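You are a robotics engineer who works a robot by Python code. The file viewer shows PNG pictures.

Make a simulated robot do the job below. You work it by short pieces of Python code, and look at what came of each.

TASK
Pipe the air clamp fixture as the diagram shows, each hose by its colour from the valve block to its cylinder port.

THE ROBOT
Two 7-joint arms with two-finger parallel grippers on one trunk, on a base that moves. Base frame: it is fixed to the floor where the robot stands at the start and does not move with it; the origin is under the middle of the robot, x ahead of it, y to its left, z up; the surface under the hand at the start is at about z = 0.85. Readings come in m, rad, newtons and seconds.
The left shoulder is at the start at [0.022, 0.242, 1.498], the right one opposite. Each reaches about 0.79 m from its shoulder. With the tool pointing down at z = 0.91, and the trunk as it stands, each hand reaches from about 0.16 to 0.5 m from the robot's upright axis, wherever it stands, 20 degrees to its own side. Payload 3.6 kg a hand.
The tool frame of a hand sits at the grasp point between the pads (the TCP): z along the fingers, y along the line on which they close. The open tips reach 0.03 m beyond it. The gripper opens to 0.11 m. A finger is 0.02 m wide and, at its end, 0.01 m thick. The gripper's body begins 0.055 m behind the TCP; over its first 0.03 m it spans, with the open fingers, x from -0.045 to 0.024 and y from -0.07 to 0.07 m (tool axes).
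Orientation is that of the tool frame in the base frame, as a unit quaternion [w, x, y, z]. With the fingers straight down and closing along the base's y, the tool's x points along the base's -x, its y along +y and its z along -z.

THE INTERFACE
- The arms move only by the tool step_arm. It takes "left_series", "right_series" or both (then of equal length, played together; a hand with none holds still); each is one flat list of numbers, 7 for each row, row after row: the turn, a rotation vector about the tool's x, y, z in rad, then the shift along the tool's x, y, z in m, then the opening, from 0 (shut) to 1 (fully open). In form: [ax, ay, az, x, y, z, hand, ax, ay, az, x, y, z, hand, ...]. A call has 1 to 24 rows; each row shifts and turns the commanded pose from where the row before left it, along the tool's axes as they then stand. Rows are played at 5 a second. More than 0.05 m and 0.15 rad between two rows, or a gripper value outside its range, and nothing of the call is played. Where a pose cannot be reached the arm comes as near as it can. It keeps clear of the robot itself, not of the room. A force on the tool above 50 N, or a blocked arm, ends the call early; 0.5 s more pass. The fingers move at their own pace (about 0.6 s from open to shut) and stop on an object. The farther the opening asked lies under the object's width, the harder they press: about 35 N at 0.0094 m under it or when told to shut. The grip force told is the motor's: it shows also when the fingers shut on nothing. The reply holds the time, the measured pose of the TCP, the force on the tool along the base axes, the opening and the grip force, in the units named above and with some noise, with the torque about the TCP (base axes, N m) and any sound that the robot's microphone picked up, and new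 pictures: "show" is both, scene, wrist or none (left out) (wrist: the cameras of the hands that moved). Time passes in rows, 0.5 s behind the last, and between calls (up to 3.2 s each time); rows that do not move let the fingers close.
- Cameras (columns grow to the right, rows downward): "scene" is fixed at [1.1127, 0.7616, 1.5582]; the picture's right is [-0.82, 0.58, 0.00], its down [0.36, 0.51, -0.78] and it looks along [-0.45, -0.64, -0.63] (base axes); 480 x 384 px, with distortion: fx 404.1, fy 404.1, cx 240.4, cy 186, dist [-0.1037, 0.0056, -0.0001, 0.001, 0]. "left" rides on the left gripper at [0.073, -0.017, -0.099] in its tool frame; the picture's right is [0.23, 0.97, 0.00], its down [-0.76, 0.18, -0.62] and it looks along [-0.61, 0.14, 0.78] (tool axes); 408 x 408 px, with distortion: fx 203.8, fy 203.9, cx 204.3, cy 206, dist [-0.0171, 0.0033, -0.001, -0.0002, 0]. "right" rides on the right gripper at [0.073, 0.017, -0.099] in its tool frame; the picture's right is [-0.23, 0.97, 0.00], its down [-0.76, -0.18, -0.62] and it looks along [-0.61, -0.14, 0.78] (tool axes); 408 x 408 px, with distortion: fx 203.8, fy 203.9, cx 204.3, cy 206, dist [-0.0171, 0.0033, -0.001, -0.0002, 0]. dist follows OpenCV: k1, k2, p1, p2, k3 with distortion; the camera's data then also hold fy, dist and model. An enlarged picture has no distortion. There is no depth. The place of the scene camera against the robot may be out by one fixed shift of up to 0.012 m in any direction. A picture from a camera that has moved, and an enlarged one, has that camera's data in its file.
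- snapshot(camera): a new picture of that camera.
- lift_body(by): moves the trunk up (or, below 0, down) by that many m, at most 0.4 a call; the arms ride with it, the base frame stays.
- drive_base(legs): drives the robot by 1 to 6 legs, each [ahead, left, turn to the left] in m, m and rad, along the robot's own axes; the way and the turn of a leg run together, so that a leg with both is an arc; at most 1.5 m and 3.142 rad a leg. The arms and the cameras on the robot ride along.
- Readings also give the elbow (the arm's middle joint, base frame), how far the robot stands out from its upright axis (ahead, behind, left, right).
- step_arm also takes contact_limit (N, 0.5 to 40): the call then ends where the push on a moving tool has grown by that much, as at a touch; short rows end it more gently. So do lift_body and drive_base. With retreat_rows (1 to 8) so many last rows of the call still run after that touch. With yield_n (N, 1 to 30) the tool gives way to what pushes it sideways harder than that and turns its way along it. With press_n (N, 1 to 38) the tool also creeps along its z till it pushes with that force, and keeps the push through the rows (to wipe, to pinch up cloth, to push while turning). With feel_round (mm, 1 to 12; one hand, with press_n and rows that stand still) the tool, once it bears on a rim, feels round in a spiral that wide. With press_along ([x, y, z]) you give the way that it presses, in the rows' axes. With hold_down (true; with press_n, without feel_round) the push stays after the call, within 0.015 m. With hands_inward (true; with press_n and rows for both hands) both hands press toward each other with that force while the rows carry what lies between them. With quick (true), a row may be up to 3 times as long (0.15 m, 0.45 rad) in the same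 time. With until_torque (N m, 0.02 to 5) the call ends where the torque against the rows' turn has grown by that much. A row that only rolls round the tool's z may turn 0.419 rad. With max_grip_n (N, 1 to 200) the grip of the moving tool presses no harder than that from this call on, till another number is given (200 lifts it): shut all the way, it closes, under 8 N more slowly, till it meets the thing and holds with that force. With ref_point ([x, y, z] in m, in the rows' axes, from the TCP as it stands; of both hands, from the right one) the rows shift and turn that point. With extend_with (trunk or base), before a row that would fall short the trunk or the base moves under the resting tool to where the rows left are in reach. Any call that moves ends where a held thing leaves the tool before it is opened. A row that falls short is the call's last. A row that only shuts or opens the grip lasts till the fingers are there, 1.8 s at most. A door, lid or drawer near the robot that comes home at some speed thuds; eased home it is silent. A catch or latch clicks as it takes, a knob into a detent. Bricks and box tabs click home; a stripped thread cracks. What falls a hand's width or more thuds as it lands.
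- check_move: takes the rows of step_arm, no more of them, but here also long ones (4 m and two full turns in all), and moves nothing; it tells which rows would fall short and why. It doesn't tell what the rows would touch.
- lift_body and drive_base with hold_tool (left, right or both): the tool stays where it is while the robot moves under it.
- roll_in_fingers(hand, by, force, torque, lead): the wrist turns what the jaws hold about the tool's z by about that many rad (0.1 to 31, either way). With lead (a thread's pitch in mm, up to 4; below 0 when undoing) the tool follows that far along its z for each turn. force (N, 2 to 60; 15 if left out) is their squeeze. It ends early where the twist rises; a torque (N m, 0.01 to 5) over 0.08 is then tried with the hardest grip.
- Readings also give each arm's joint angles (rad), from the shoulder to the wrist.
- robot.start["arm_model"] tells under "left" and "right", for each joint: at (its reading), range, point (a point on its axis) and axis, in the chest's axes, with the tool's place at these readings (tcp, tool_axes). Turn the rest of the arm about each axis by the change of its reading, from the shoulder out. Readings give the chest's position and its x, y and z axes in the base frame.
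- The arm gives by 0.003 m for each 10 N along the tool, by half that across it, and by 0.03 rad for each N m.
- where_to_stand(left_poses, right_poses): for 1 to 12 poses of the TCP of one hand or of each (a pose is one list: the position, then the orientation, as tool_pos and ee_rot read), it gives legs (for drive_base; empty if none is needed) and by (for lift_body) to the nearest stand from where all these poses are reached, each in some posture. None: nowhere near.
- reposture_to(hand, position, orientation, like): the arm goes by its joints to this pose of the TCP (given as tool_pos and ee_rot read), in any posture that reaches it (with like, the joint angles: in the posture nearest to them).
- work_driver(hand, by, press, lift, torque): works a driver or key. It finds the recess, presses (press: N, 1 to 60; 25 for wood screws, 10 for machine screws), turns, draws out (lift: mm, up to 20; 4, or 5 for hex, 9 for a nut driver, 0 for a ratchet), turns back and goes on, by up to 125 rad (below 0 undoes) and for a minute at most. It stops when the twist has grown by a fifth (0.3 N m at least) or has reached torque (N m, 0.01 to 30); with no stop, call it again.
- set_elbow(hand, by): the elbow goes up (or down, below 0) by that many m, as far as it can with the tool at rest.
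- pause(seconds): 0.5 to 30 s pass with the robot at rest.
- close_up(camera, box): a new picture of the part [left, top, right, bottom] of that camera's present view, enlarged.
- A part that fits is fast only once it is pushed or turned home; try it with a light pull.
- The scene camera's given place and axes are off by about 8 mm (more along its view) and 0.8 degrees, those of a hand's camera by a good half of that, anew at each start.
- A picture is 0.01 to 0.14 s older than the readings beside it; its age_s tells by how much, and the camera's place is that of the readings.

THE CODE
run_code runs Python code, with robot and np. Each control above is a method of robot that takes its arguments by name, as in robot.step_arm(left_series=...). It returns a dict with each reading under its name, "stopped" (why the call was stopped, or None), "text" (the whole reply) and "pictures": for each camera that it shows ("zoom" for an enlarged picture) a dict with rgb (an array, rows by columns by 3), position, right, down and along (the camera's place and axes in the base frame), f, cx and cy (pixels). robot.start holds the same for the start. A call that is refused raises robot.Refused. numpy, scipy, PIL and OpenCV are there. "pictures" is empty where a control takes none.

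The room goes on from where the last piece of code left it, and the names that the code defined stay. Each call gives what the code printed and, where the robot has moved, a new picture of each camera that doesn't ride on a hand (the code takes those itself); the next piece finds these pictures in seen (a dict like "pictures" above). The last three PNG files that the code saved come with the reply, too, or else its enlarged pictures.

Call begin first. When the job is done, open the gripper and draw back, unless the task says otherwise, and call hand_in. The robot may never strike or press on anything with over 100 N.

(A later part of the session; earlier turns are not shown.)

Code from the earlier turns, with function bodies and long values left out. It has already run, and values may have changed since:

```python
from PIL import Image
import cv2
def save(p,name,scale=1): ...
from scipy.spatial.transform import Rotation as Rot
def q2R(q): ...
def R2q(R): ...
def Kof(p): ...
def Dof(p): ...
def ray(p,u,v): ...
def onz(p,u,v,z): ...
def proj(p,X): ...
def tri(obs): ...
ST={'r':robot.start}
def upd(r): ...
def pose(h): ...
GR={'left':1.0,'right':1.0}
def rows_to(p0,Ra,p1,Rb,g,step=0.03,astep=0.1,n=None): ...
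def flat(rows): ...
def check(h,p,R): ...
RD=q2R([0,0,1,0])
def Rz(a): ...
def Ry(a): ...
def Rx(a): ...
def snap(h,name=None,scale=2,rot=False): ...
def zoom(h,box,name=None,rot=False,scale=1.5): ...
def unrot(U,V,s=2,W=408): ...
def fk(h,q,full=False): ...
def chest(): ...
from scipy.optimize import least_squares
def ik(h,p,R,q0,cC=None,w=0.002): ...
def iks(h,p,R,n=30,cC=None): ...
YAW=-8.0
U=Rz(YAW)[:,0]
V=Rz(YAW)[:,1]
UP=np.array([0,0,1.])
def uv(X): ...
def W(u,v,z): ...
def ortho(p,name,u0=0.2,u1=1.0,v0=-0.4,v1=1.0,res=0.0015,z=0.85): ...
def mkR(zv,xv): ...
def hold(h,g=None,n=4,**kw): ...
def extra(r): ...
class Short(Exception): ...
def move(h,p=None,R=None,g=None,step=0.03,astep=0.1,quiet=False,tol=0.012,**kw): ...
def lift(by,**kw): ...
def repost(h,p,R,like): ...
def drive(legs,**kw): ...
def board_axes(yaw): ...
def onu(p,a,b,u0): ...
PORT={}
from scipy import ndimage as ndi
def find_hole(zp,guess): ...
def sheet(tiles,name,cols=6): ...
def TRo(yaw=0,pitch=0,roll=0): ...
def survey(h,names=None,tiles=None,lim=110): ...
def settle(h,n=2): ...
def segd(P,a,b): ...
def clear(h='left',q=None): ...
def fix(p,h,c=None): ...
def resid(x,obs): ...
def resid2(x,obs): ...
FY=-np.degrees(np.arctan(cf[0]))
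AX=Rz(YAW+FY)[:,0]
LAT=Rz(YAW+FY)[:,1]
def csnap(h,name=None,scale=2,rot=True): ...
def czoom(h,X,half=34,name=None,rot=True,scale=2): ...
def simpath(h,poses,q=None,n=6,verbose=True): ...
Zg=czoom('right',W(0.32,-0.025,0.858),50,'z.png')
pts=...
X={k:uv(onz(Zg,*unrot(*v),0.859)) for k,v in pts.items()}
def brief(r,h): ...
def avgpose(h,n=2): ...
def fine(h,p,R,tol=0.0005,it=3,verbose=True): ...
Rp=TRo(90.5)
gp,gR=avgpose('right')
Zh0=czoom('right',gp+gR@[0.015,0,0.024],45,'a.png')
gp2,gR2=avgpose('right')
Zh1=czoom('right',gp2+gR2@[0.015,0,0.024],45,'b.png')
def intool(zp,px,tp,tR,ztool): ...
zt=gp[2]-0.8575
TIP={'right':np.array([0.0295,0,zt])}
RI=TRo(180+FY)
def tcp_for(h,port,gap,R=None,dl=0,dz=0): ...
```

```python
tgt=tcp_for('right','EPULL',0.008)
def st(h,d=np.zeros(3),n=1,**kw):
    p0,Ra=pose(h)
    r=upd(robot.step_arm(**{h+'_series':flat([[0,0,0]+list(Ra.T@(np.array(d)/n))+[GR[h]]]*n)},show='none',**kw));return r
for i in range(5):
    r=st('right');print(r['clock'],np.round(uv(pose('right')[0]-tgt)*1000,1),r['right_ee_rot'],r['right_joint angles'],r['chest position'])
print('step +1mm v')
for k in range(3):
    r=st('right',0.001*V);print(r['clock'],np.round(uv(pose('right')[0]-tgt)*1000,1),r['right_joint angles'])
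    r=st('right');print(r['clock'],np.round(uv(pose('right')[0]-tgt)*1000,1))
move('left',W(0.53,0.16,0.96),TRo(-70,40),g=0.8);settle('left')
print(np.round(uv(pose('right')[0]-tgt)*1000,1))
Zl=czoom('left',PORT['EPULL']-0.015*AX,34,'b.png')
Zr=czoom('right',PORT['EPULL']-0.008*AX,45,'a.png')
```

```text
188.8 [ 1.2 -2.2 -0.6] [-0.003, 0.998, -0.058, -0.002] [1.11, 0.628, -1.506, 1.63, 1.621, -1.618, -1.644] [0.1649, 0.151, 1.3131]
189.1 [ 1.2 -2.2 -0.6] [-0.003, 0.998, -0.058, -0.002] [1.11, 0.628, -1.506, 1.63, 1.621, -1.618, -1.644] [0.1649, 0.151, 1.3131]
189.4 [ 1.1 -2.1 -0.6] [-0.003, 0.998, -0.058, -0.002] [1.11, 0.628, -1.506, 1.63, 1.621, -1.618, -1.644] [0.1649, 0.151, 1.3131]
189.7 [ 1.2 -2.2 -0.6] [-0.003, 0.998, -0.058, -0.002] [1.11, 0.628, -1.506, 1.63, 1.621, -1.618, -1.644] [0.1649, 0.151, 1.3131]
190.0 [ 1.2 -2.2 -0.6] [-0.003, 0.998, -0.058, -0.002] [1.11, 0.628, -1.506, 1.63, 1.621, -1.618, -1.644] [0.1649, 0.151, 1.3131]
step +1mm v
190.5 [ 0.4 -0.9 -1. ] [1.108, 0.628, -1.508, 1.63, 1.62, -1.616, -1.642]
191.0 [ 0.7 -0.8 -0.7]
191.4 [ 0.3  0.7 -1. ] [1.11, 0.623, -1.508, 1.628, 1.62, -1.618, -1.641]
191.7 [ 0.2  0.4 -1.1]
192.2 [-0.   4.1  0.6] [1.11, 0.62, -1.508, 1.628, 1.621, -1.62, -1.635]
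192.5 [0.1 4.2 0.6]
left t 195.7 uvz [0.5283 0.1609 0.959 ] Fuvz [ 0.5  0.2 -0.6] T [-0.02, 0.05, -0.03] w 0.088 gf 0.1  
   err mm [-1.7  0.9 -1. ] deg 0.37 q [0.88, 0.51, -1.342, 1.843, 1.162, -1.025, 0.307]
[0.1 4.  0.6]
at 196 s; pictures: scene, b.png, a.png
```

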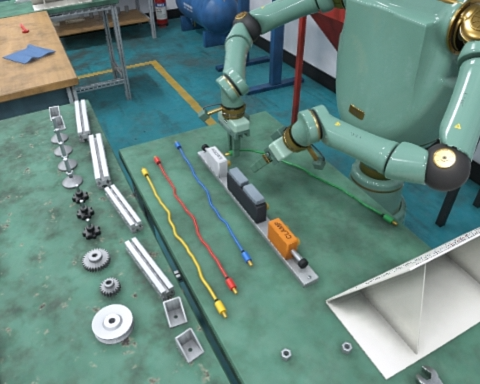

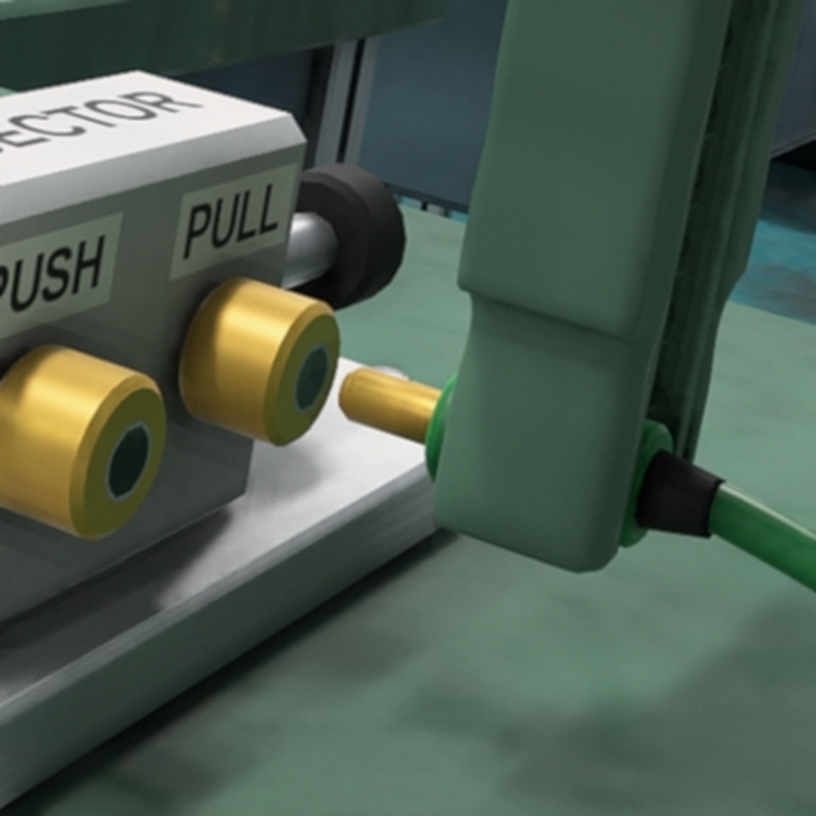

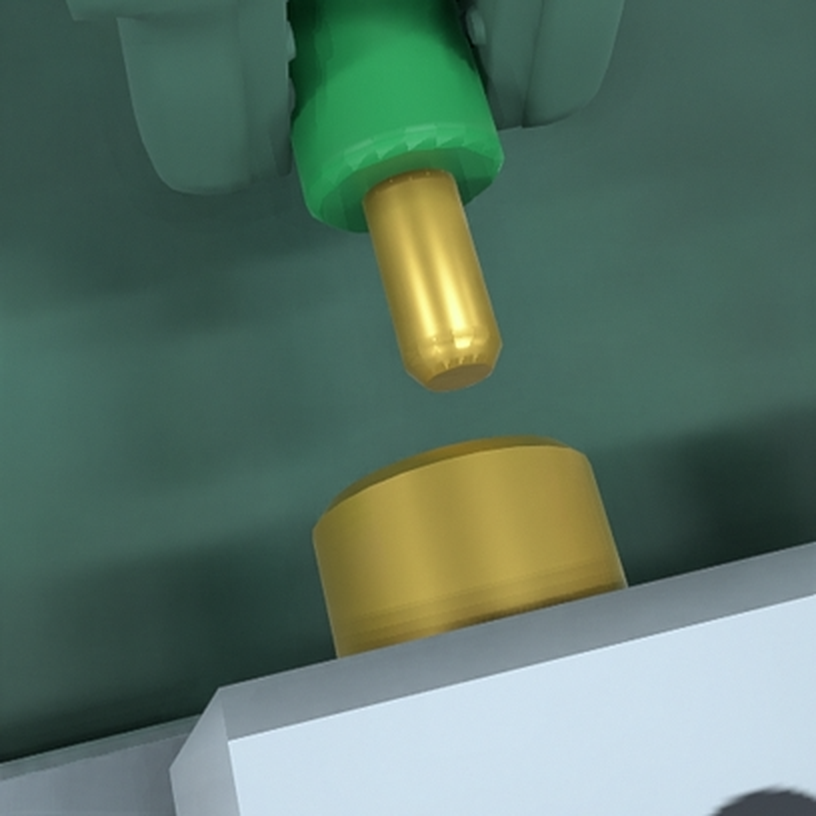

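```python
def brass(zp,th=0.5):
    im=ndi.gaussian_filter(zp['rgb'].astype(float),(0.8,0.8,0))
    br=(np.minimum(im[...,0],im[...,1]*1.15)-im[...,2])/(im.sum(2)/3+10)
    m=((br>th*0.6)&(im[...,0]>im[...,1]*0.88))|((im[...,0]>225)&(im[...,1]>200)&(im[...,0]>im[...,2]+15))
    return ndi.binary_fill_holes(ndi.binary_opening(m,iterations=2))
def pinproj(p,X):
    d=X-p['position'];zc=d@p['along'];return np.stack([d@p['right']/zc*p['f']+p['cx'],d@p['down']/zc*p['f']+p['cy']],-1)
def rings(C,a,prof,n=40):
    e1=np.cross(a,UP);e1/=np.linalg.norm(e1);e2=np.cross(a,e1);t=np.linspace(0,2*np.pi,n,endpoint=False)
    return np.concatenate([C+s*a+r*(np.cos(t)[:,None]*e1+np.sin(t)[:,None]*e2) for s,r in prof])
from scipy.spatial import ConvexHull
def hull_sd(p,X,pts):
    H=ConvexHull(pinproj(p,X));return (pts@H.equations[:,:2].T+H.equations[:,2]).max(1),H
def draw(zp,Xs,name=None,extra_pts=None):
    im=cv2.resize(zp['rgb'],None,fx=2,fy=2,interpolation=cv2.INTER_CUBIC)
    for X in Xs:
        H=ConvexHull(pinproj(zp,X));cv2.polylines(im,[np.round((H.points[H.vertices]*2+0.5)*8).astype(np.int32)],True,(255,0,0),1,cv2.LINE_AA,3)
    if extra_pts is not None:
        for q in extra_pts: cv2.circle(im,(int(q[0]*2),int(q[1]*2)),1,(0,255,255),-1)
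    im=np.ascontiguousarray(im[::-1,::-1])
    if name: Image.fromarray(im).save(name)
    return im
PPORT=[(0,0.0088),(0.0012,0.010),(0.013,0.010)]
PSTEM=[(0,0.0023),(-0.0012,0.0035),(-0.014,0.0035)]
def comp_contour(m,seed):
    lab,n=ndi.label(m)
    if n==0: return None
    idx=ndi.distance_transform_edt(lab==0,return_distances=False,return_indices=True)
    sy,sx=int(np.clip(seed[1],0,m.shape[0]-1)),int(np.clip(seed[0],0,m.shape[1]-1));i=lab[idx[0][sy,sx],idx[1][sy,sx]]
    cs,_=cv2.findContours((lab==i).astype(np.uint8),cv2.RETR_EXTERNAL,cv2.CHAIN_APPROX_NONE);c=max(cs,key=len)[:,0].astype(float)
    return c[(c>2).all(1)&(c<m.shape[0]-3).all(1)]
def fit_sil(zp,C,a,prof,dirs,c,keep):
    # keep: range of axial coordinate (about C) of contour points to use
    def sel(Cc):
        s_=np.linspace(-0.04,0.04,81);ax=pinproj(zp,Cc+s_[:,None]*a)
        k=s_[np.argmin(((c[:,None]-ax[None])**2).sum(2),1)];return c[(k>keep[0])&(k<keep[1])]
    x=np.zeros(len(dirs)+1);D=np.array(dirs)
    for it,fs in enumerate([10,3,1]):
        cc=sel(C+x[:-1]@D*1e-3)
        f=lambda x:np.r_[hull_sd(zp,rings(C+x[:-1]@D*1e-3,a,[(s,r+x[-1]*1e-3) for s,r in prof]),cc)[0],x[-1]*10]
        s=least_squares(f,x,loss='cauchy',f_scale=fs,diff_step=None,x_scale=1.0,max_nfev=25);x=s.x
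    return C+x[:-1]@D*1e-3,x[-1],np.median(np.abs(s.fun)),cc
def own_view(h,port,name=None):
    tp,tR=pose(h);tip=tp+tR@TIP[h];P=PORT[port]
    zp=czoom(h,(tip+P)/2,45);m=brass(zp);a=tR[:,0]
    cs=comp_contour(m,pinproj(zp,tip-0.006*a));cp=comp_contour(m,pinproj(zp,P+0.004*AX))
    T1,dr1,e1,c1=fit_sil(zp,tip,a,PSTEM,[a,tR[:,1]],cs,(-0.009,0.01))
    P1,dr2,e2,c2=fit_sil(zp,P,AX,PPORT,[AX,LAT],cp,(-0.02,0.004))
    d=T1-P1
    print('own view: gap %.1f lat %.2f dz(kin) %.2f'%(-d@AX*1e3,d@LAT*1e3,d[2]*1e3),'tip tool',np.round(tR.T@(T1-tp)*1e3,1),'dr',round(dr1,2),round(dr2,2),'res',round(e1,2),round(e2,2))
    if name: draw(zp,[rings(T1,a,PSTEM),rings(P1,AX,PPORT)],name,np.r_[c1,c2][::4])
    return d
d=own_view('right','EPULL','a.png')
```

```text
own view: gap 6.5 lat 2.55 dz(kin) 0.47 tip tool [28.7 -0.  22.6] dr -0.24 -0.92 res 0.27 0.28
at 196 s; pictures: a.png
```

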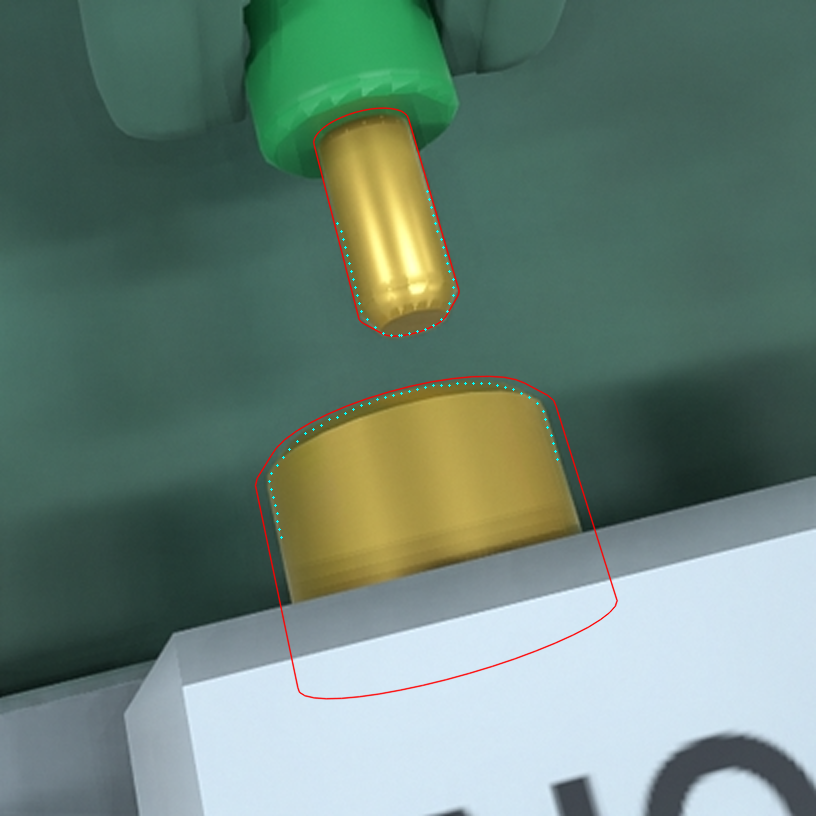

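```python
PPORT=[(0,0.0080),(0.0012,0.0092),(0.013,0.0092)]
PSTEM=[(0,0.0022),(-0.0012,0.0033),(-0.014,0.0033)]
TIP['right']=np.array([0.0287,0,zt])
def side_view(hc,h,port,lat,name=None):
    tp,tR=pose(h);tip=tp+tR@TIP[h];P=PORT[port];a=tR[:,0]
    zp=czoom(hc,(tip+P)/2,34);m=brass(zp)
    f=find_hole(zp,pinproj(zp,P))
    if f is None or f[0]>60:
        print('side view: no hole');
        if name: draw(zp,[rings(tip,a,PSTEM),rings(P,AX,PPORT)],name)
        return None
    o,dd=ray(zp,*f[1][0]);P1=o+dd*((P-o)@dd)
    t0=tip+(P1-P);t0=t0+LAT*(lat-(t0-P1)@LAT)
    cs=comp_contour(m,pinproj(zp,t0-0.007*a))
    cs=cs[hull_sd(zp,rings(P1,AX,PPORT),cs)[0]>4]
    T1,dr,e,c1=fit_sil(zp,t0,a,PSTEM,[AX,UP],cs,(-0.010,0.01))
    d=T1-P1
    print('side view: gap %.1f dz %.2f'%(-d@AX*1e3,d[2]*1e3),'dr',round(dr,2),'res',round(e,2),'port shift',np.round(uv(P1-P)*1e3,1))
    if name: draw(zp,[rings(T1,a,PSTEM),rings(P1,AX,PPORT)],name,c1[::3])
    return d
d=own_view('right','EPULL');d2=side_view('left','right','EPULL',d@LAT,'b.png')
for i in range(4):
    c=-(d@LAT)*LAT-d2[2]*UP
    if np.linalg.norm(c)<0.0005: break
    st('right',0.7*c);st('right');print('reading',np.round(uv(pose('right')[0]-tgt)*1000,1))
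    d=own_view('right','EPULL','a.png');d2=side_view('left','right','EPULL',d@LAT,'b.png')
```

```text
own view: gap 6.6 lat 2.55 dz(kin) 0.47 tip tool [28.6 -0.  22.6] dr -0.04 -0.11 res 0.26 0.31
side view: no hole
Traceback (most recent call last):
  File "code42", line 24, in <module>
    c=-(d@LAT)*LAT-d2[2]*UP
                   ~~^^^
TypeError: 'NoneType' object is not subscriptable
at 196 s; pictures: b.png
```

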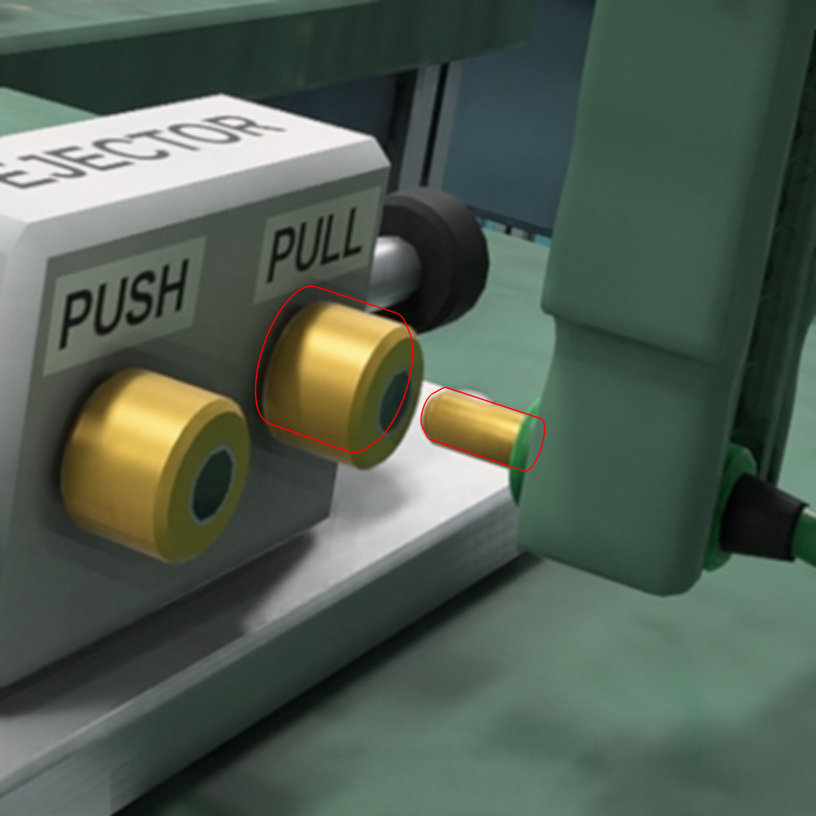

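```python
def side_view(hc,h,port,lat,name=None):
    tp,tR=pose(h);tip=tp+tR@TIP[h];P=PORT[port];a=tR[:,0]
    zp=czoom(hc,(tip+P)/2,34);m=brass(zp)
    cp=comp_contour(m,pinproj(zp,P+0.005*AX))
    cp=cp[hull_sd(zp,rings(P,AX,PPORT),cp)[0]<25]
    P1,dr0,e0,c0=fit_sil(zp,P,AX,PPORT,[AX,UP],cp,(-0.03,0.009))
    t0=tip+LAT*(lat-(tip-P1)@LAT)
    cs=comp_contour(m,pinproj(zp,t0-0.007*a))
    cs=cs[hull_sd(zp,rings(P1,AX,PPORT),cs)[0]>3]
    T1,dr,e,c1=fit_sil(zp,t0,a,PSTEM,[AX,UP],cs,(-0.009,0.01))
    d=T1-P1
    print('side view: gap %.1f dz %.2f'%(-d@AX*1e3,d[2]*1e3),'dr',round(dr0,2),round(dr,2),'res',round(e0,2),round(e,2),'port shift',np.round(uv(P1-P)*1e3,1))
    if name: draw(zp,[rings(T1,a,PSTEM),rings(P1,AX,PPORT)],name,np.r_[c0,c1][::3])
    return d
d=own_view('right','EPULL');d2=side_view('left','right','EPULL',d@LAT,'b.png')
for i in range(4):
    c=-(d@LAT)*LAT-d2[2]*UP
    if np.linalg.norm(c)<0.0005 or np.linalg.norm(c)>0.006: break
    st('right',0.7*c);st('right');print('reading',np.round(uv(pose('right')[0]-tgt)*1000,1))
    d=own_view('right','EPULL','a.png');d2=side_view('left','right','EPULL',d@LAT,'b.png')
```

```text
own view: gap 6.6 lat 2.55 dz(kin) 0.47 tip tool [28.6 -0.  22.6] dr -0.04 -0.11 res 0.27 0.31
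side view: gap 7.4 dz 0.86 dr 0.27 -0.16 res 1.26 0.3 port shift [-1.  -0.  -1.2]
reading [ 1.3  0.5 -0.5]
own view: gap 6.5 lat 0.30 dz(kin) -0.61 tip tool [26.7 -0.8 22.6] dr 0.02 0.01 res 0.27 0.29
side view: gap 7.1 dz 0.26 dr 0.29 -0.17 res 1.36 0.27 port shift [-0.9 -0.  -1.1]
at 197 s; pictures: scene, a.png, b.png
```

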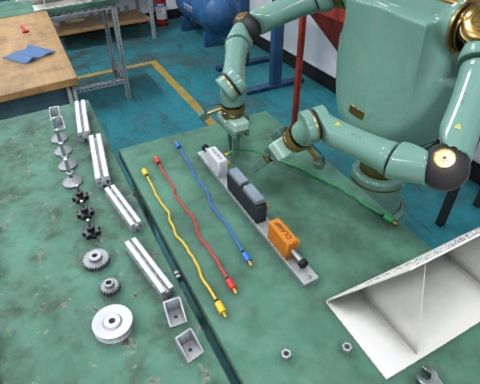

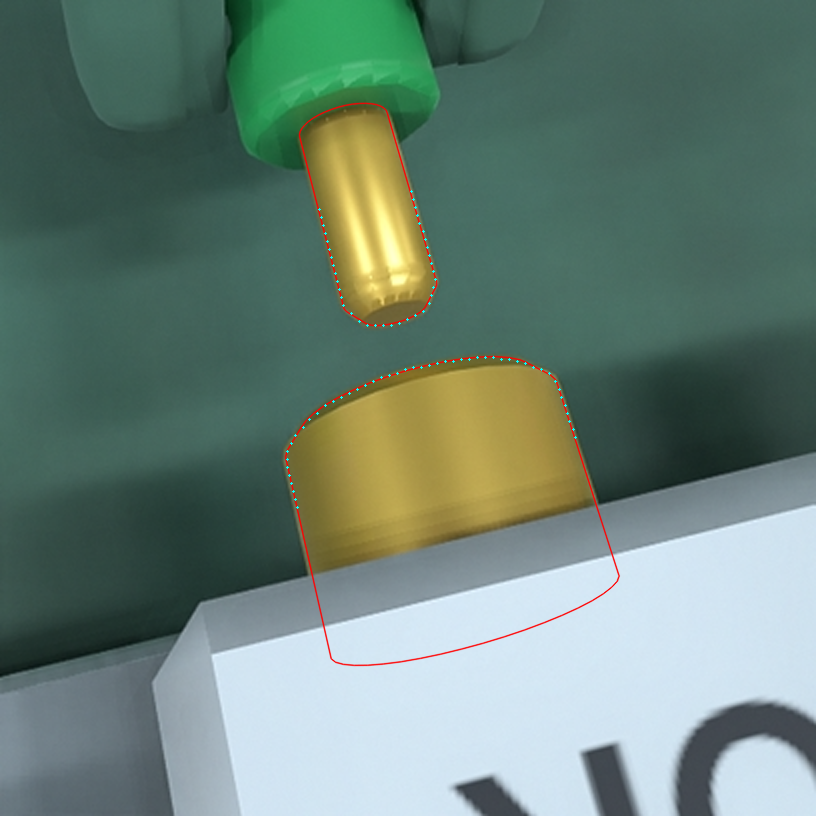

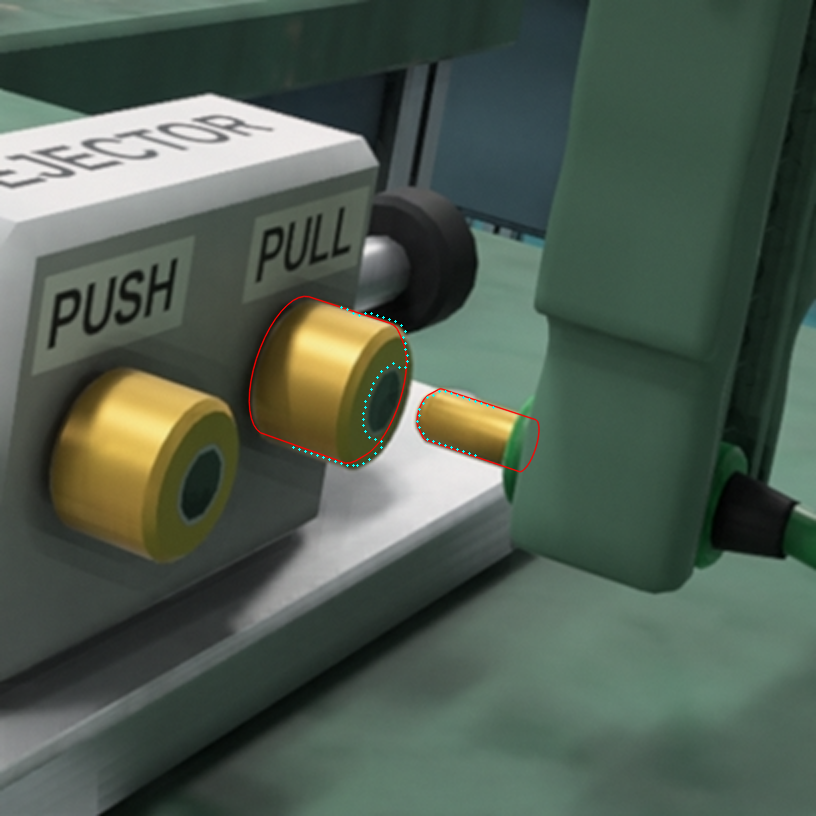

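```python
def campos(h):
    p=snap(h);return np.array(p['position'])
c0=campos('right')
def adv(h,dist,lim,step=0.001,**kw):
    n=int(min(24,max(1,np.ceil(abs(dist)/step))))
    r=st(h,dist*AX,n,contact_limit=lim,**kw);brief(r,h);return r
r=adv('right',0.012,6);print('cam moved',np.round(uv(campos('right')-c0)*1000,1))
hold('right',n=3)
Zl=czoom('left',PORT['EPULL']-0.005*AX,34,'b.png')
Zr=czoom('right',PORT['EPULL']-0.005*AX,45,'a.png')
```

```text
right t 199.7 uvz [0.5717 0.0006 0.9158] Fuvz [-3.2 -1.4  1.9] T [0.03, 0.04, -0.06] w 0.0135 gf 35.0  
cam moved [11.2 -0.1 -0.2]
right t 200.3 uvz [0.5718 0.0007 0.9158] Fuvz [-4.1 -0.9  1.6] T [-0.03, -0.02, -0.06] w 0.0135 gf 35.4
at 200 s; pictures: scene, b.png, a.png
```

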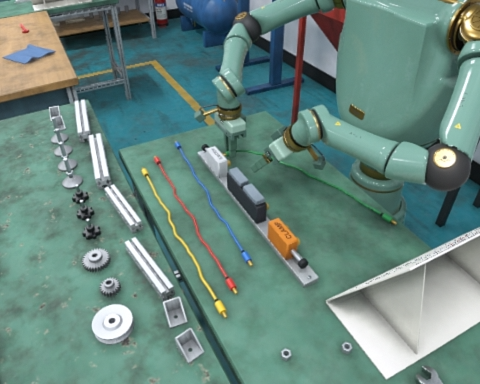

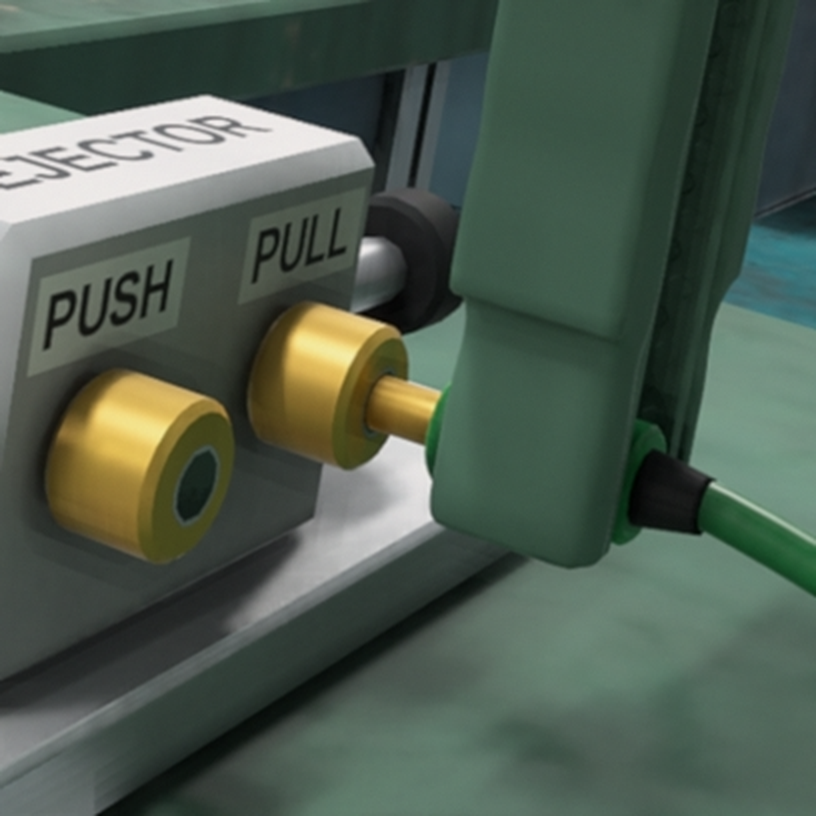

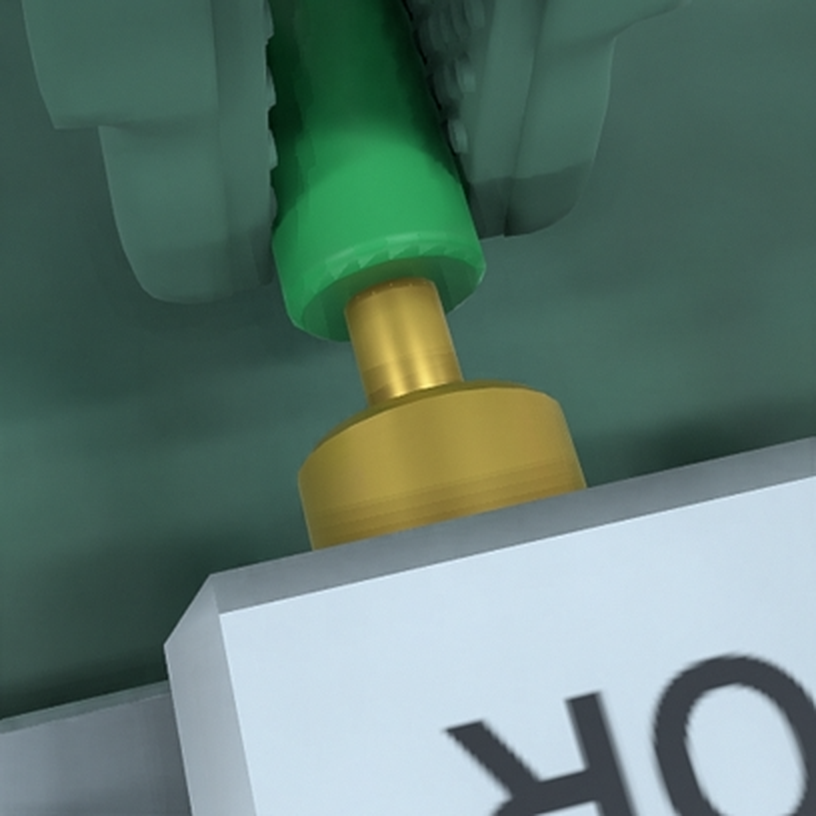

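```python
for i in range(8):
    r=adv('right',0.002,15);print('   cam moved',np.round(uv(campos('right')-c0)*1000,1))
    if r['stopped'] or uv(r['right_contact_force'])[0]<-22: break
Zl=czoom('left',PORT['EPULL']-0.005*AX,34,'b.png')
Zr=czoom('right',PORT['EPULL']-0.005*AX,45,'a.png')
```

```text
right t 201.0 uvz [0.5717 0.0006 0.9149] Fuvz [-5.7 -2.3  1.8] T [-0.04, 0.07, -0.04] w 0.0135 gf 35.4  
   cam moved [12.2  0.2 -0.6]
right t 201.6 uvz [0.575  0.0002 0.9152] Fuvz [-5.  -1.8  0.5] T [0.01, 0.09, -0.06] w 0.0135 gf 34.5  
   cam moved [14.8  1.3  0. ]
right t 202.2 uvz [ 0.5746 -0.0003  0.9167] Fuvz [-9.  -0.7  1.4] T [0.0, 0.19, -0.03] w 0.0135 gf 34.6  
   cam moved [16.4  0.2  0. ]
right t 202.8 uvz [0.577  0.     0.9147] Fuvz [-10.4  -2.4   0.3] T [0.0, 0.24, -0.1] w 0.0135 gf 35.2  
   cam moved [16.5  0.1  0. ]
right t 203.3 uvz [0.5766 0.0005 0.9169] Fuvz [-13.3  -2.3   0.6] T [-0.03, 0.31, -0.08] w 0.0135 gf 34.6  
   cam moved [18.3  0.7 -0.2]
right t 203.9 uvz [0.5783 0.0004 0.9155] Fuvz [-15.9  -3.5   1.8] T [-0.1, 0.34, -0.13] w 0.0135 gf 34.6  
   cam moved [19.4  1.  -1.6]
right t 204.5 uvz [0.5815 0.0005 0.9169] Fuvz [-13.3  -2.3   4.2] T [-0.03, 0.17, -0.07] w 0.0135 gf 35.3 ['heard: snap'] 
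   cam moved [22.1  1.6 -1.2]
right t 205.1 uvz [0.5816 0.0005 0.9169] Fuvz [-17.6  -1.7   4.2] T [-0.06, 0.24, -0.07] w 0.0135 gf 35.5  
   cam moved [22.3  1.6 -1.3]
at 205 s; pictures: scene, b.png, a.png
```

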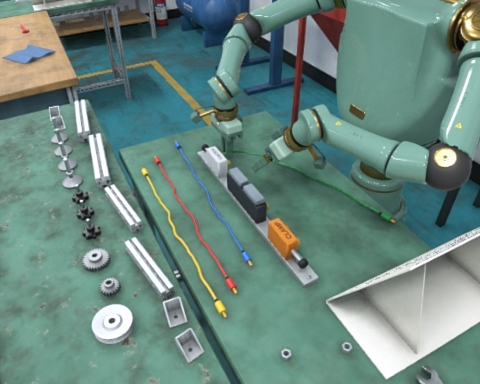

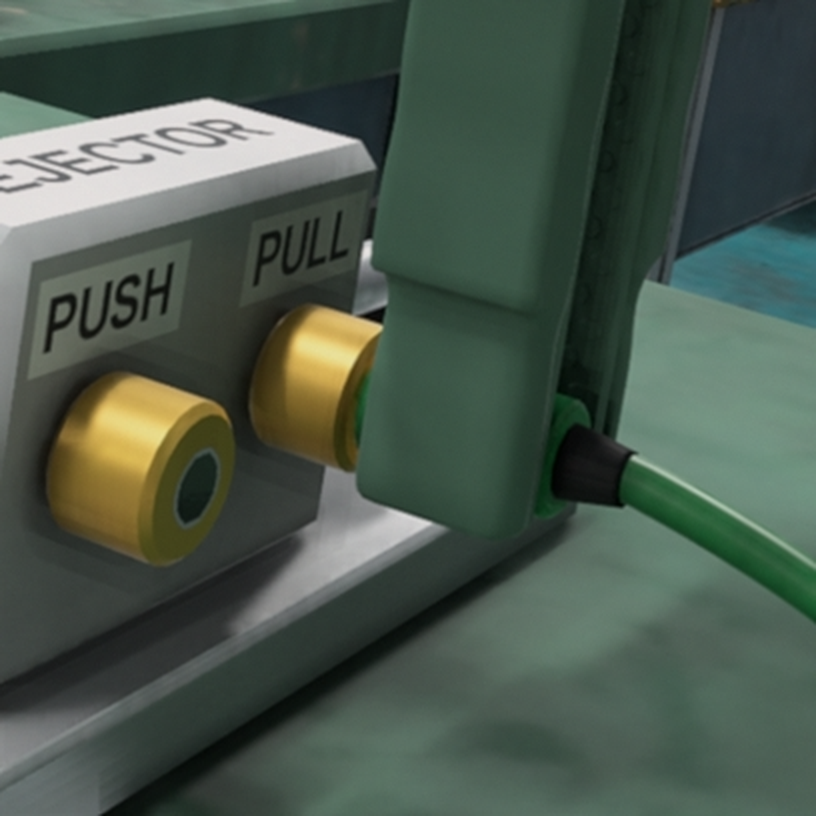

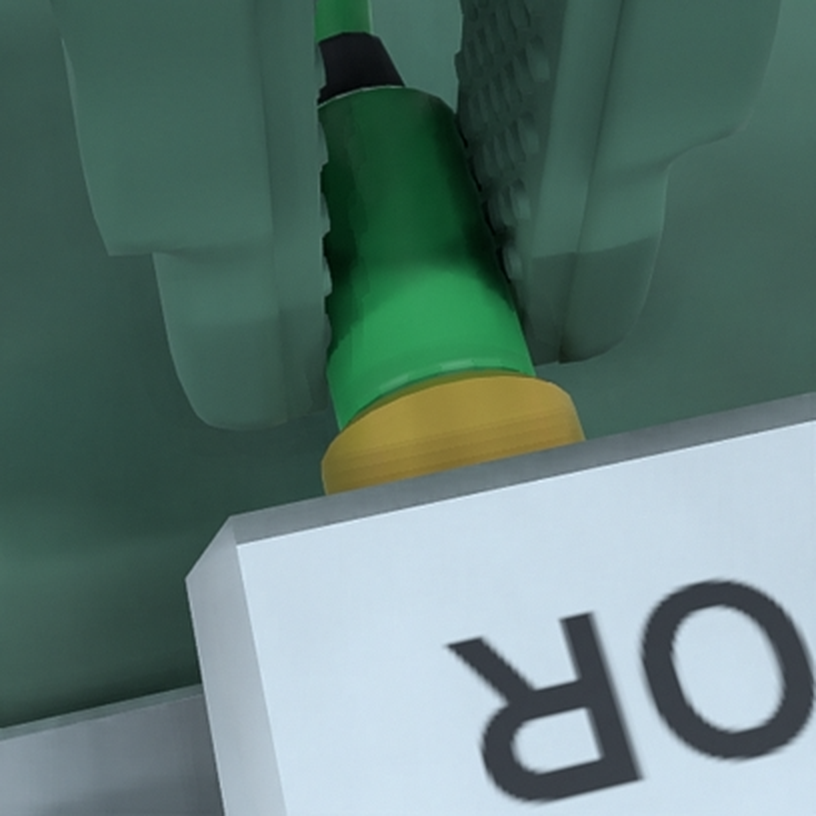

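```python
def pull_test(h):
    for i in range(10):
        r=st(h,-0.0015*AX,2);F=uv(r[h+'_contact_force'])
        print('   pull',np.round(F,1),np.round(uv(r[h+'_tool_pos']),4),extra(r))
        if F[0]>4.5: break
    r=st(h,np.zeros(3),3);F=uv(r[h+'_contact_force']);print('   held pull',np.round(F,1))
    st(h,F[0]*0.0004*AX,2);r=st(h,np.zeros(3),3);print('   relaxed',np.round(uv(r[h+'_contact_force']),1))
    return F[0]
pull_test('right')
hold('right',0.22,n=5)
p,R=pose('right');move('right',p+0.06*UP,R,step=0.01)
Zl=czoom('left',PORT['EPULL']-0.015*AX,34,'b.png')
Pl=csnap('left','l.png')
```

```text
pull [-16.   -3.2   3.7] [0.5816 0.0005 0.9169] []
   pull [-12.1  -2.3   2.2] [0.5816 0.0005 0.9168] []
   pull [-10.4  -3.1   3.4] [0.5815 0.0005 0.9168] []
   pull [-4.  -2.4 -0.9] [0.5815 0.0005 0.9167] []
   pull [-1.4 -2.3 -1.4] [0.5814 0.0005 0.9167] []
   pull [ 0.3 -0.6 -2.7] [0.5814 0.0006 0.9166] []
   pull [ 4.5  0.7 -1.7] [0.5813 0.0005 0.9166] []
   held pull [ 4.5  0.7 -1.7]
   relaxed [ 1.5 -1.4 -1.4]
right t 212.9 uvz [0.5811 0.0001 0.916 ] Fuvz [0.1 0.4 0.1] T [0.02, -0.02, 0.01] w 0.0245 gf 0.0  
right t 214.5 uvz [0.581  0.0007 0.9762] Fuvz [-0.6 -0.3 -0.8] T [0.01, -0.01, -0.03] w 0.0245 gf 0.1  
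   err mm [-0.2  0.6  0.2] deg 0.16 q [1.23, 0.637, -1.482, 1.66, 1.778, -1.74, -1.597]
at 215 s; pictures: scene, b.png, l.png
```

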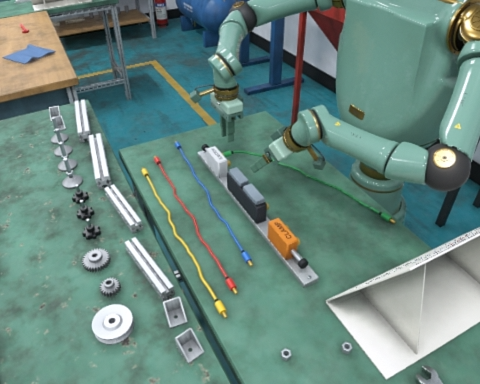

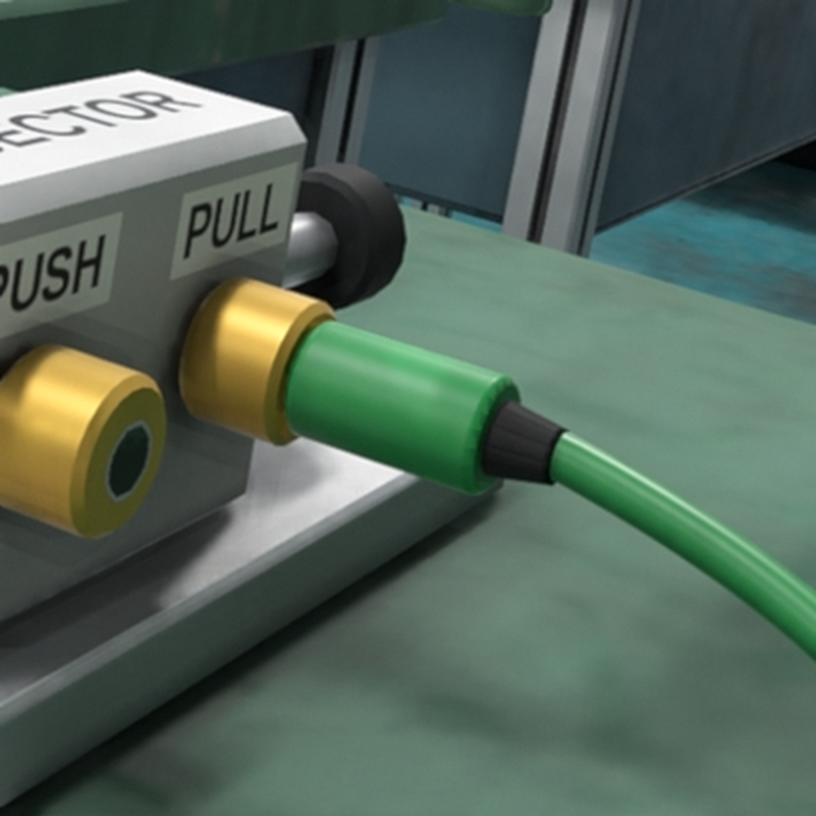

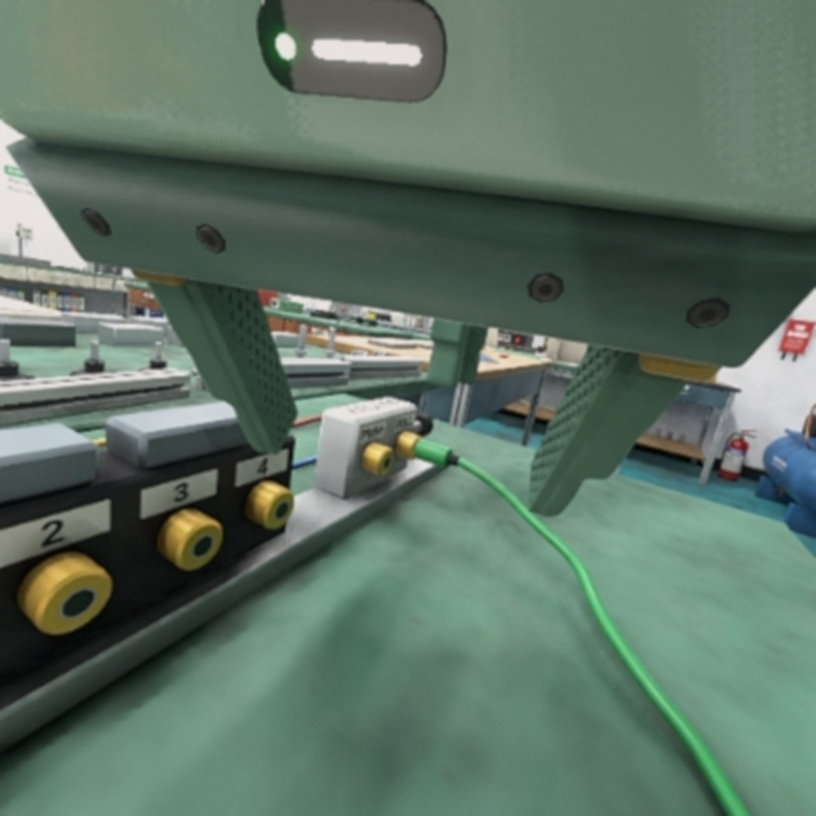

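```python
move('right',W(0.58,-0.10,1.05),TRo(150),quiet=True)
move('left',W(0.52,0.28,1.03),TRo(-80,15),quiet=True)
drive([[0.0,-0.06,0]])
Sn=snap('scene'); ortho(Sn,'o.png',u0=0.2,u1=0.9,v0=-0.3,v1=0.8,res=0.0012,z=0.8575)
simpath('left',[(W(0.33,0.41,0.94),TRo(-90)),(W(0.33,0.41,0.881),TRo(-90)),(W(0.45,0.25,0.93),TRo(-135)),(W(0.57,0.1375,0.917),TRo(-179))])
```

```text
drive None [0.1335, 0.0944, -0.134] uv [0.1191 0.1121 0.    ] deg -7.677634454753032 []
   [ 0.91  1.37 -1.68  2.47  1.23 -1.44  0.09] err 0.0 margin 0.05 elbow [0.23 0.65 1.25] clear 0.133
   [ 0.81  1.26 -1.73  2.3   1.06 -1.31  0.07] err 0.0 margin 0.22 elbow [0.24 0.64 1.22] clear 0.118
   [ 1.14  0.67 -1.68  2.05  1.54 -1.67 -0.41] err 0.0 margin 0.47 elbow [0.39 0.53 1.18] clear 0.114
   [ 1.17  0.2  -1.57  1.34  1.64 -1.66 -1.44] err 0.0 margin 0.6 elbow [0.44 0.39 1.17] clear 0.198
at 219 s; pictures: scene, o.png
```

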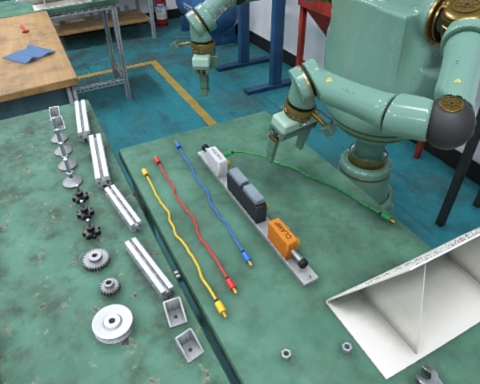

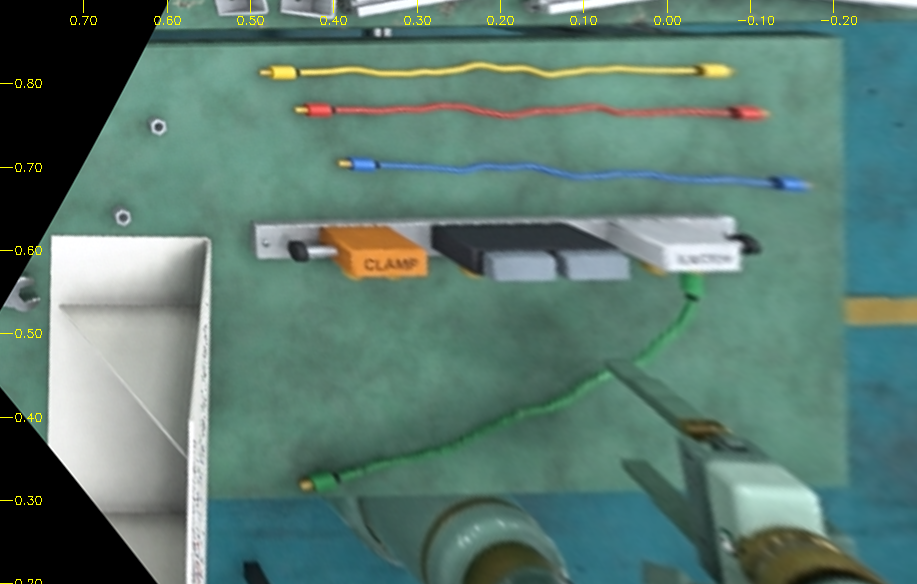

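```python
PBODY=[(-0.014,0.0068),(-0.0147,0.0075),(-0.0393,0.0075),(-0.040,0.0068)]
def colmask(zp,col):
    im=ndi.gaussian_filter(zp['rgb'].astype(float),(0.8,0.8,0));R_,G_,B_=im[...,0],im[...,1],im[...,2]
    m={'green':((G_-R_)>0.48*G_)&((G_-B_)>0.27*G_)&(G_>35),'red':(R_>1.25*G_)&(R_>40),'blue':(B_>1.18*G_)&(B_>1.4*R_)&(B_>50),'yellow':brass(zp)}[col]
    return ndi.binary_fill_holes(ndi.binary_closing(ndi.binary_opening(m,iterations=2)|brass(zp),iterations=3))
def locate(h,col,C,ang,name=None,half=45,z=0.8575):
    # C: guess of body centre, ang: direction of stem (deg, from u toward v)
    zp=czoom(h,C+0.007*Rz(YAW+ang)[:,0],half);m=colmask(zp,col)
    thick=ndi.binary_opening(m,structure=np.ones((3,3)),iterations=int(0.0035/np.linalg.norm(C-zp['position'])*zp['f']))
    lab,n=ndi.label(thick);cs=np.array(ndi.center_of_mass(thick,lab,range(1,n+1)))[:,::-1]
    g=cs[np.argmin(np.linalg.norm(cs-pinproj(zp,C),axis=1))]
    C=onz(zp,g[0],g[1],z)+(-0.001*Rz(YAW+ang)[:,0])
    c=comp_contour(m,g)
    def model(x):
        a=Rz(YAW+ang+x[2])[:,0];tip=C+x[0]*1e-3*U+x[1]*1e-3*V+0.027*a;return tip,a
    x=np.zeros(3)
    for fs in [12,4,1.5]:
        def f(x):
            tip,a=model(x);return np.minimum(hull_sd(zp,rings(tip,a,PSTEM),c)[0],hull_sd(zp,rings(tip,a,PBODY),c)[0])
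        s=least_squares(f,x,loss='cauchy',f_scale=fs,max_nfev=30);x=s.x
    tip,a=model(x);print('plug centre',uv(tip-0.027*a),'ang %.1f'%(ang+x[2]),'res %.2f'%np.median(np.abs(s.fun)))
    if name: draw(zp,[rings(tip,a,PSTEM),rings(tip,a,PBODY)],name,c[::4])
    return tip-0.027*a,ang+x[2]
move('left',W(0.42,0.36,0.97),TRo(-80),g=0.36,quiet=True);print(clear())
move('left',W(0.325,0.412,0.925),TRo(-78),step=0.02);settle('left');print(clear())
C,ang=locate('left','green',W(0.322,0.412,0.8575),102,'a.png')
```

```text
[0.139 0.139 0.22 ]
left t 222.6 uvz [0.3253 0.4124 0.9268] Fuvz [-0.5  0.8 -1.2] T [0.03, 0.0, 0.01] w 0.0395 gf 0.0  
   err mm [0.3 0.4 1.8] deg 0.57 q [0.866, 1.365, -1.691, 2.442, 1.15, -1.389, 0.283]
[0.139 0.136 0.154]
plug centre [0.3198 0.4001 0.8575] ang 102.2 res 0.75
at 223 s; pictures: scene, a.png
```

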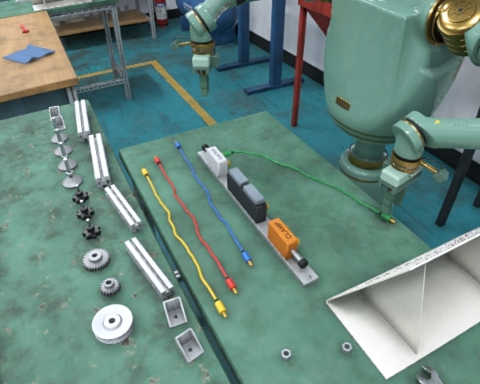

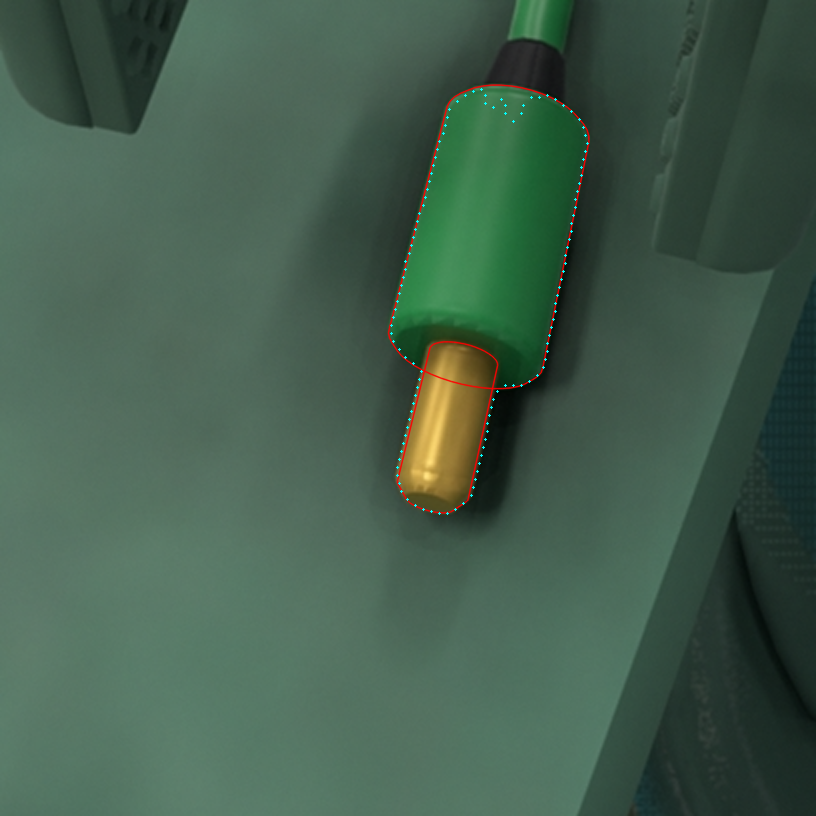

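```python
def pick(h,C,ang,zg=0.8812):
    a=Rz(YAW+ang)[:,0];R=Rz(YAW+ang-180)@RD;G=C-0.0015*a;G[2]=zg
    move(h,G+0.025*UP,R,g=0.3,step=0.015,quiet=True)
    move(h,G,R,step=0.005,contact_limit=4)
    hold(h,0.0,n=5)
    gp,gR=pose(h);TIP[h]=np.array([0.0285,0,gp[2]-0.8575]);print('TIP',TIP[h])
    w=ST['r'][h+'_gripper_width']
    if not 0.011<w<0.017: raise Short('odd grip width')
    return gp,R
gp,R=pick('left',C,ang)
move('left',W(0.35,0.37,0.925),R,step=0.01,quiet=True)
tp,tR=pose('left');czoom('left',tp+tR@[0.015,0,0.024],45,'a.png')
move('left',W(0.45,0.28,0.93),TRo(-130),step=0.015,astep=0.06,quiet=True);print(clear())
move('left',tcp_for('left','V4',0.03),RI,step=0.015,astep=0.06)
move('left',tcp_for('left','V4',0.009),RI,step=0.005)
move('right',W(0.53,-0.03,1.0),TRo(70,40),g=0.8,quiet=True)
move('right',W(0.53,-0.022,0.965),TRo(70,40));settle('right')
d=own_view('left','V4','a.png');d2=side_view('right','left','V4',d@LAT,'b.png')
```

```text
left t 225.2 uvz [0.3202 0.3984 0.8814] Fuvz [ 0.4  0.2 -0.4] T [-0.01, 0.01, -0.01] w 0.0334 gf 0.0  
   err mm [ 0.  -0.2  0.2] deg 0.4 q [0.784, 1.239, -1.723, 2.323, 1.033, -1.344, 0.333]
left t 226.6 uvz [0.3198 0.3987 0.8817] Fuvz [0.7 0.9 1. ] T [-0.01, -0.03, -0.01] w 0.0135 gf 34.6  
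TIP [0.0285 0.     0.0242]
[0.163 0.163 0.277]
left t 235.5 uvz [0.5341 0.1356 0.9153] Fuvz [-0.1 -1.2  0.2] T [0.01, -0.04, 0.01] w 0.0135 gf 35.5  
   err mm [-2.9 -0.7 -2.9] deg 0.39 q [1.155, 0.243, -1.607, 1.503, 1.63, -1.679, -1.307]
left t 237.0 uvz [0.5591 0.1371 0.9213] Fuvz [ 0.2 -0.2 -0.4] T [0.01, 0.0, 0.0] w 0.0135 gf 35.1  
   err mm [1.1 0.4 3.1] deg 0.12 q [1.169, 0.218, -1.58, 1.407, 1.646, -1.67, -1.388]
right t 242.2 uvz [ 0.5297 -0.0242  0.9681] Fuvz [0.7 0.4 0.1] T [-0.01, 0.0, 0.01] w 0.0877 gf 0.0  
   err mm [-0.3 -2.2  3.1] deg 0.03 q [0.934, 0.946, -1.382, 1.967, 1.449, -0.808, -0.075]
own view: gap 5.5 lat -0.87 dz(kin) 2.63 tip tool [27.1  0.4 24.2] dr 0.16 0.13 res 0.28 0.3
side view: gap 4.1 dz 12.27 dr 0.29 6.6 res 0.62 0.49 port shift [-0.4 -0.  -0.3]
at 243 s; pictures: scene, a.png, b.png
```

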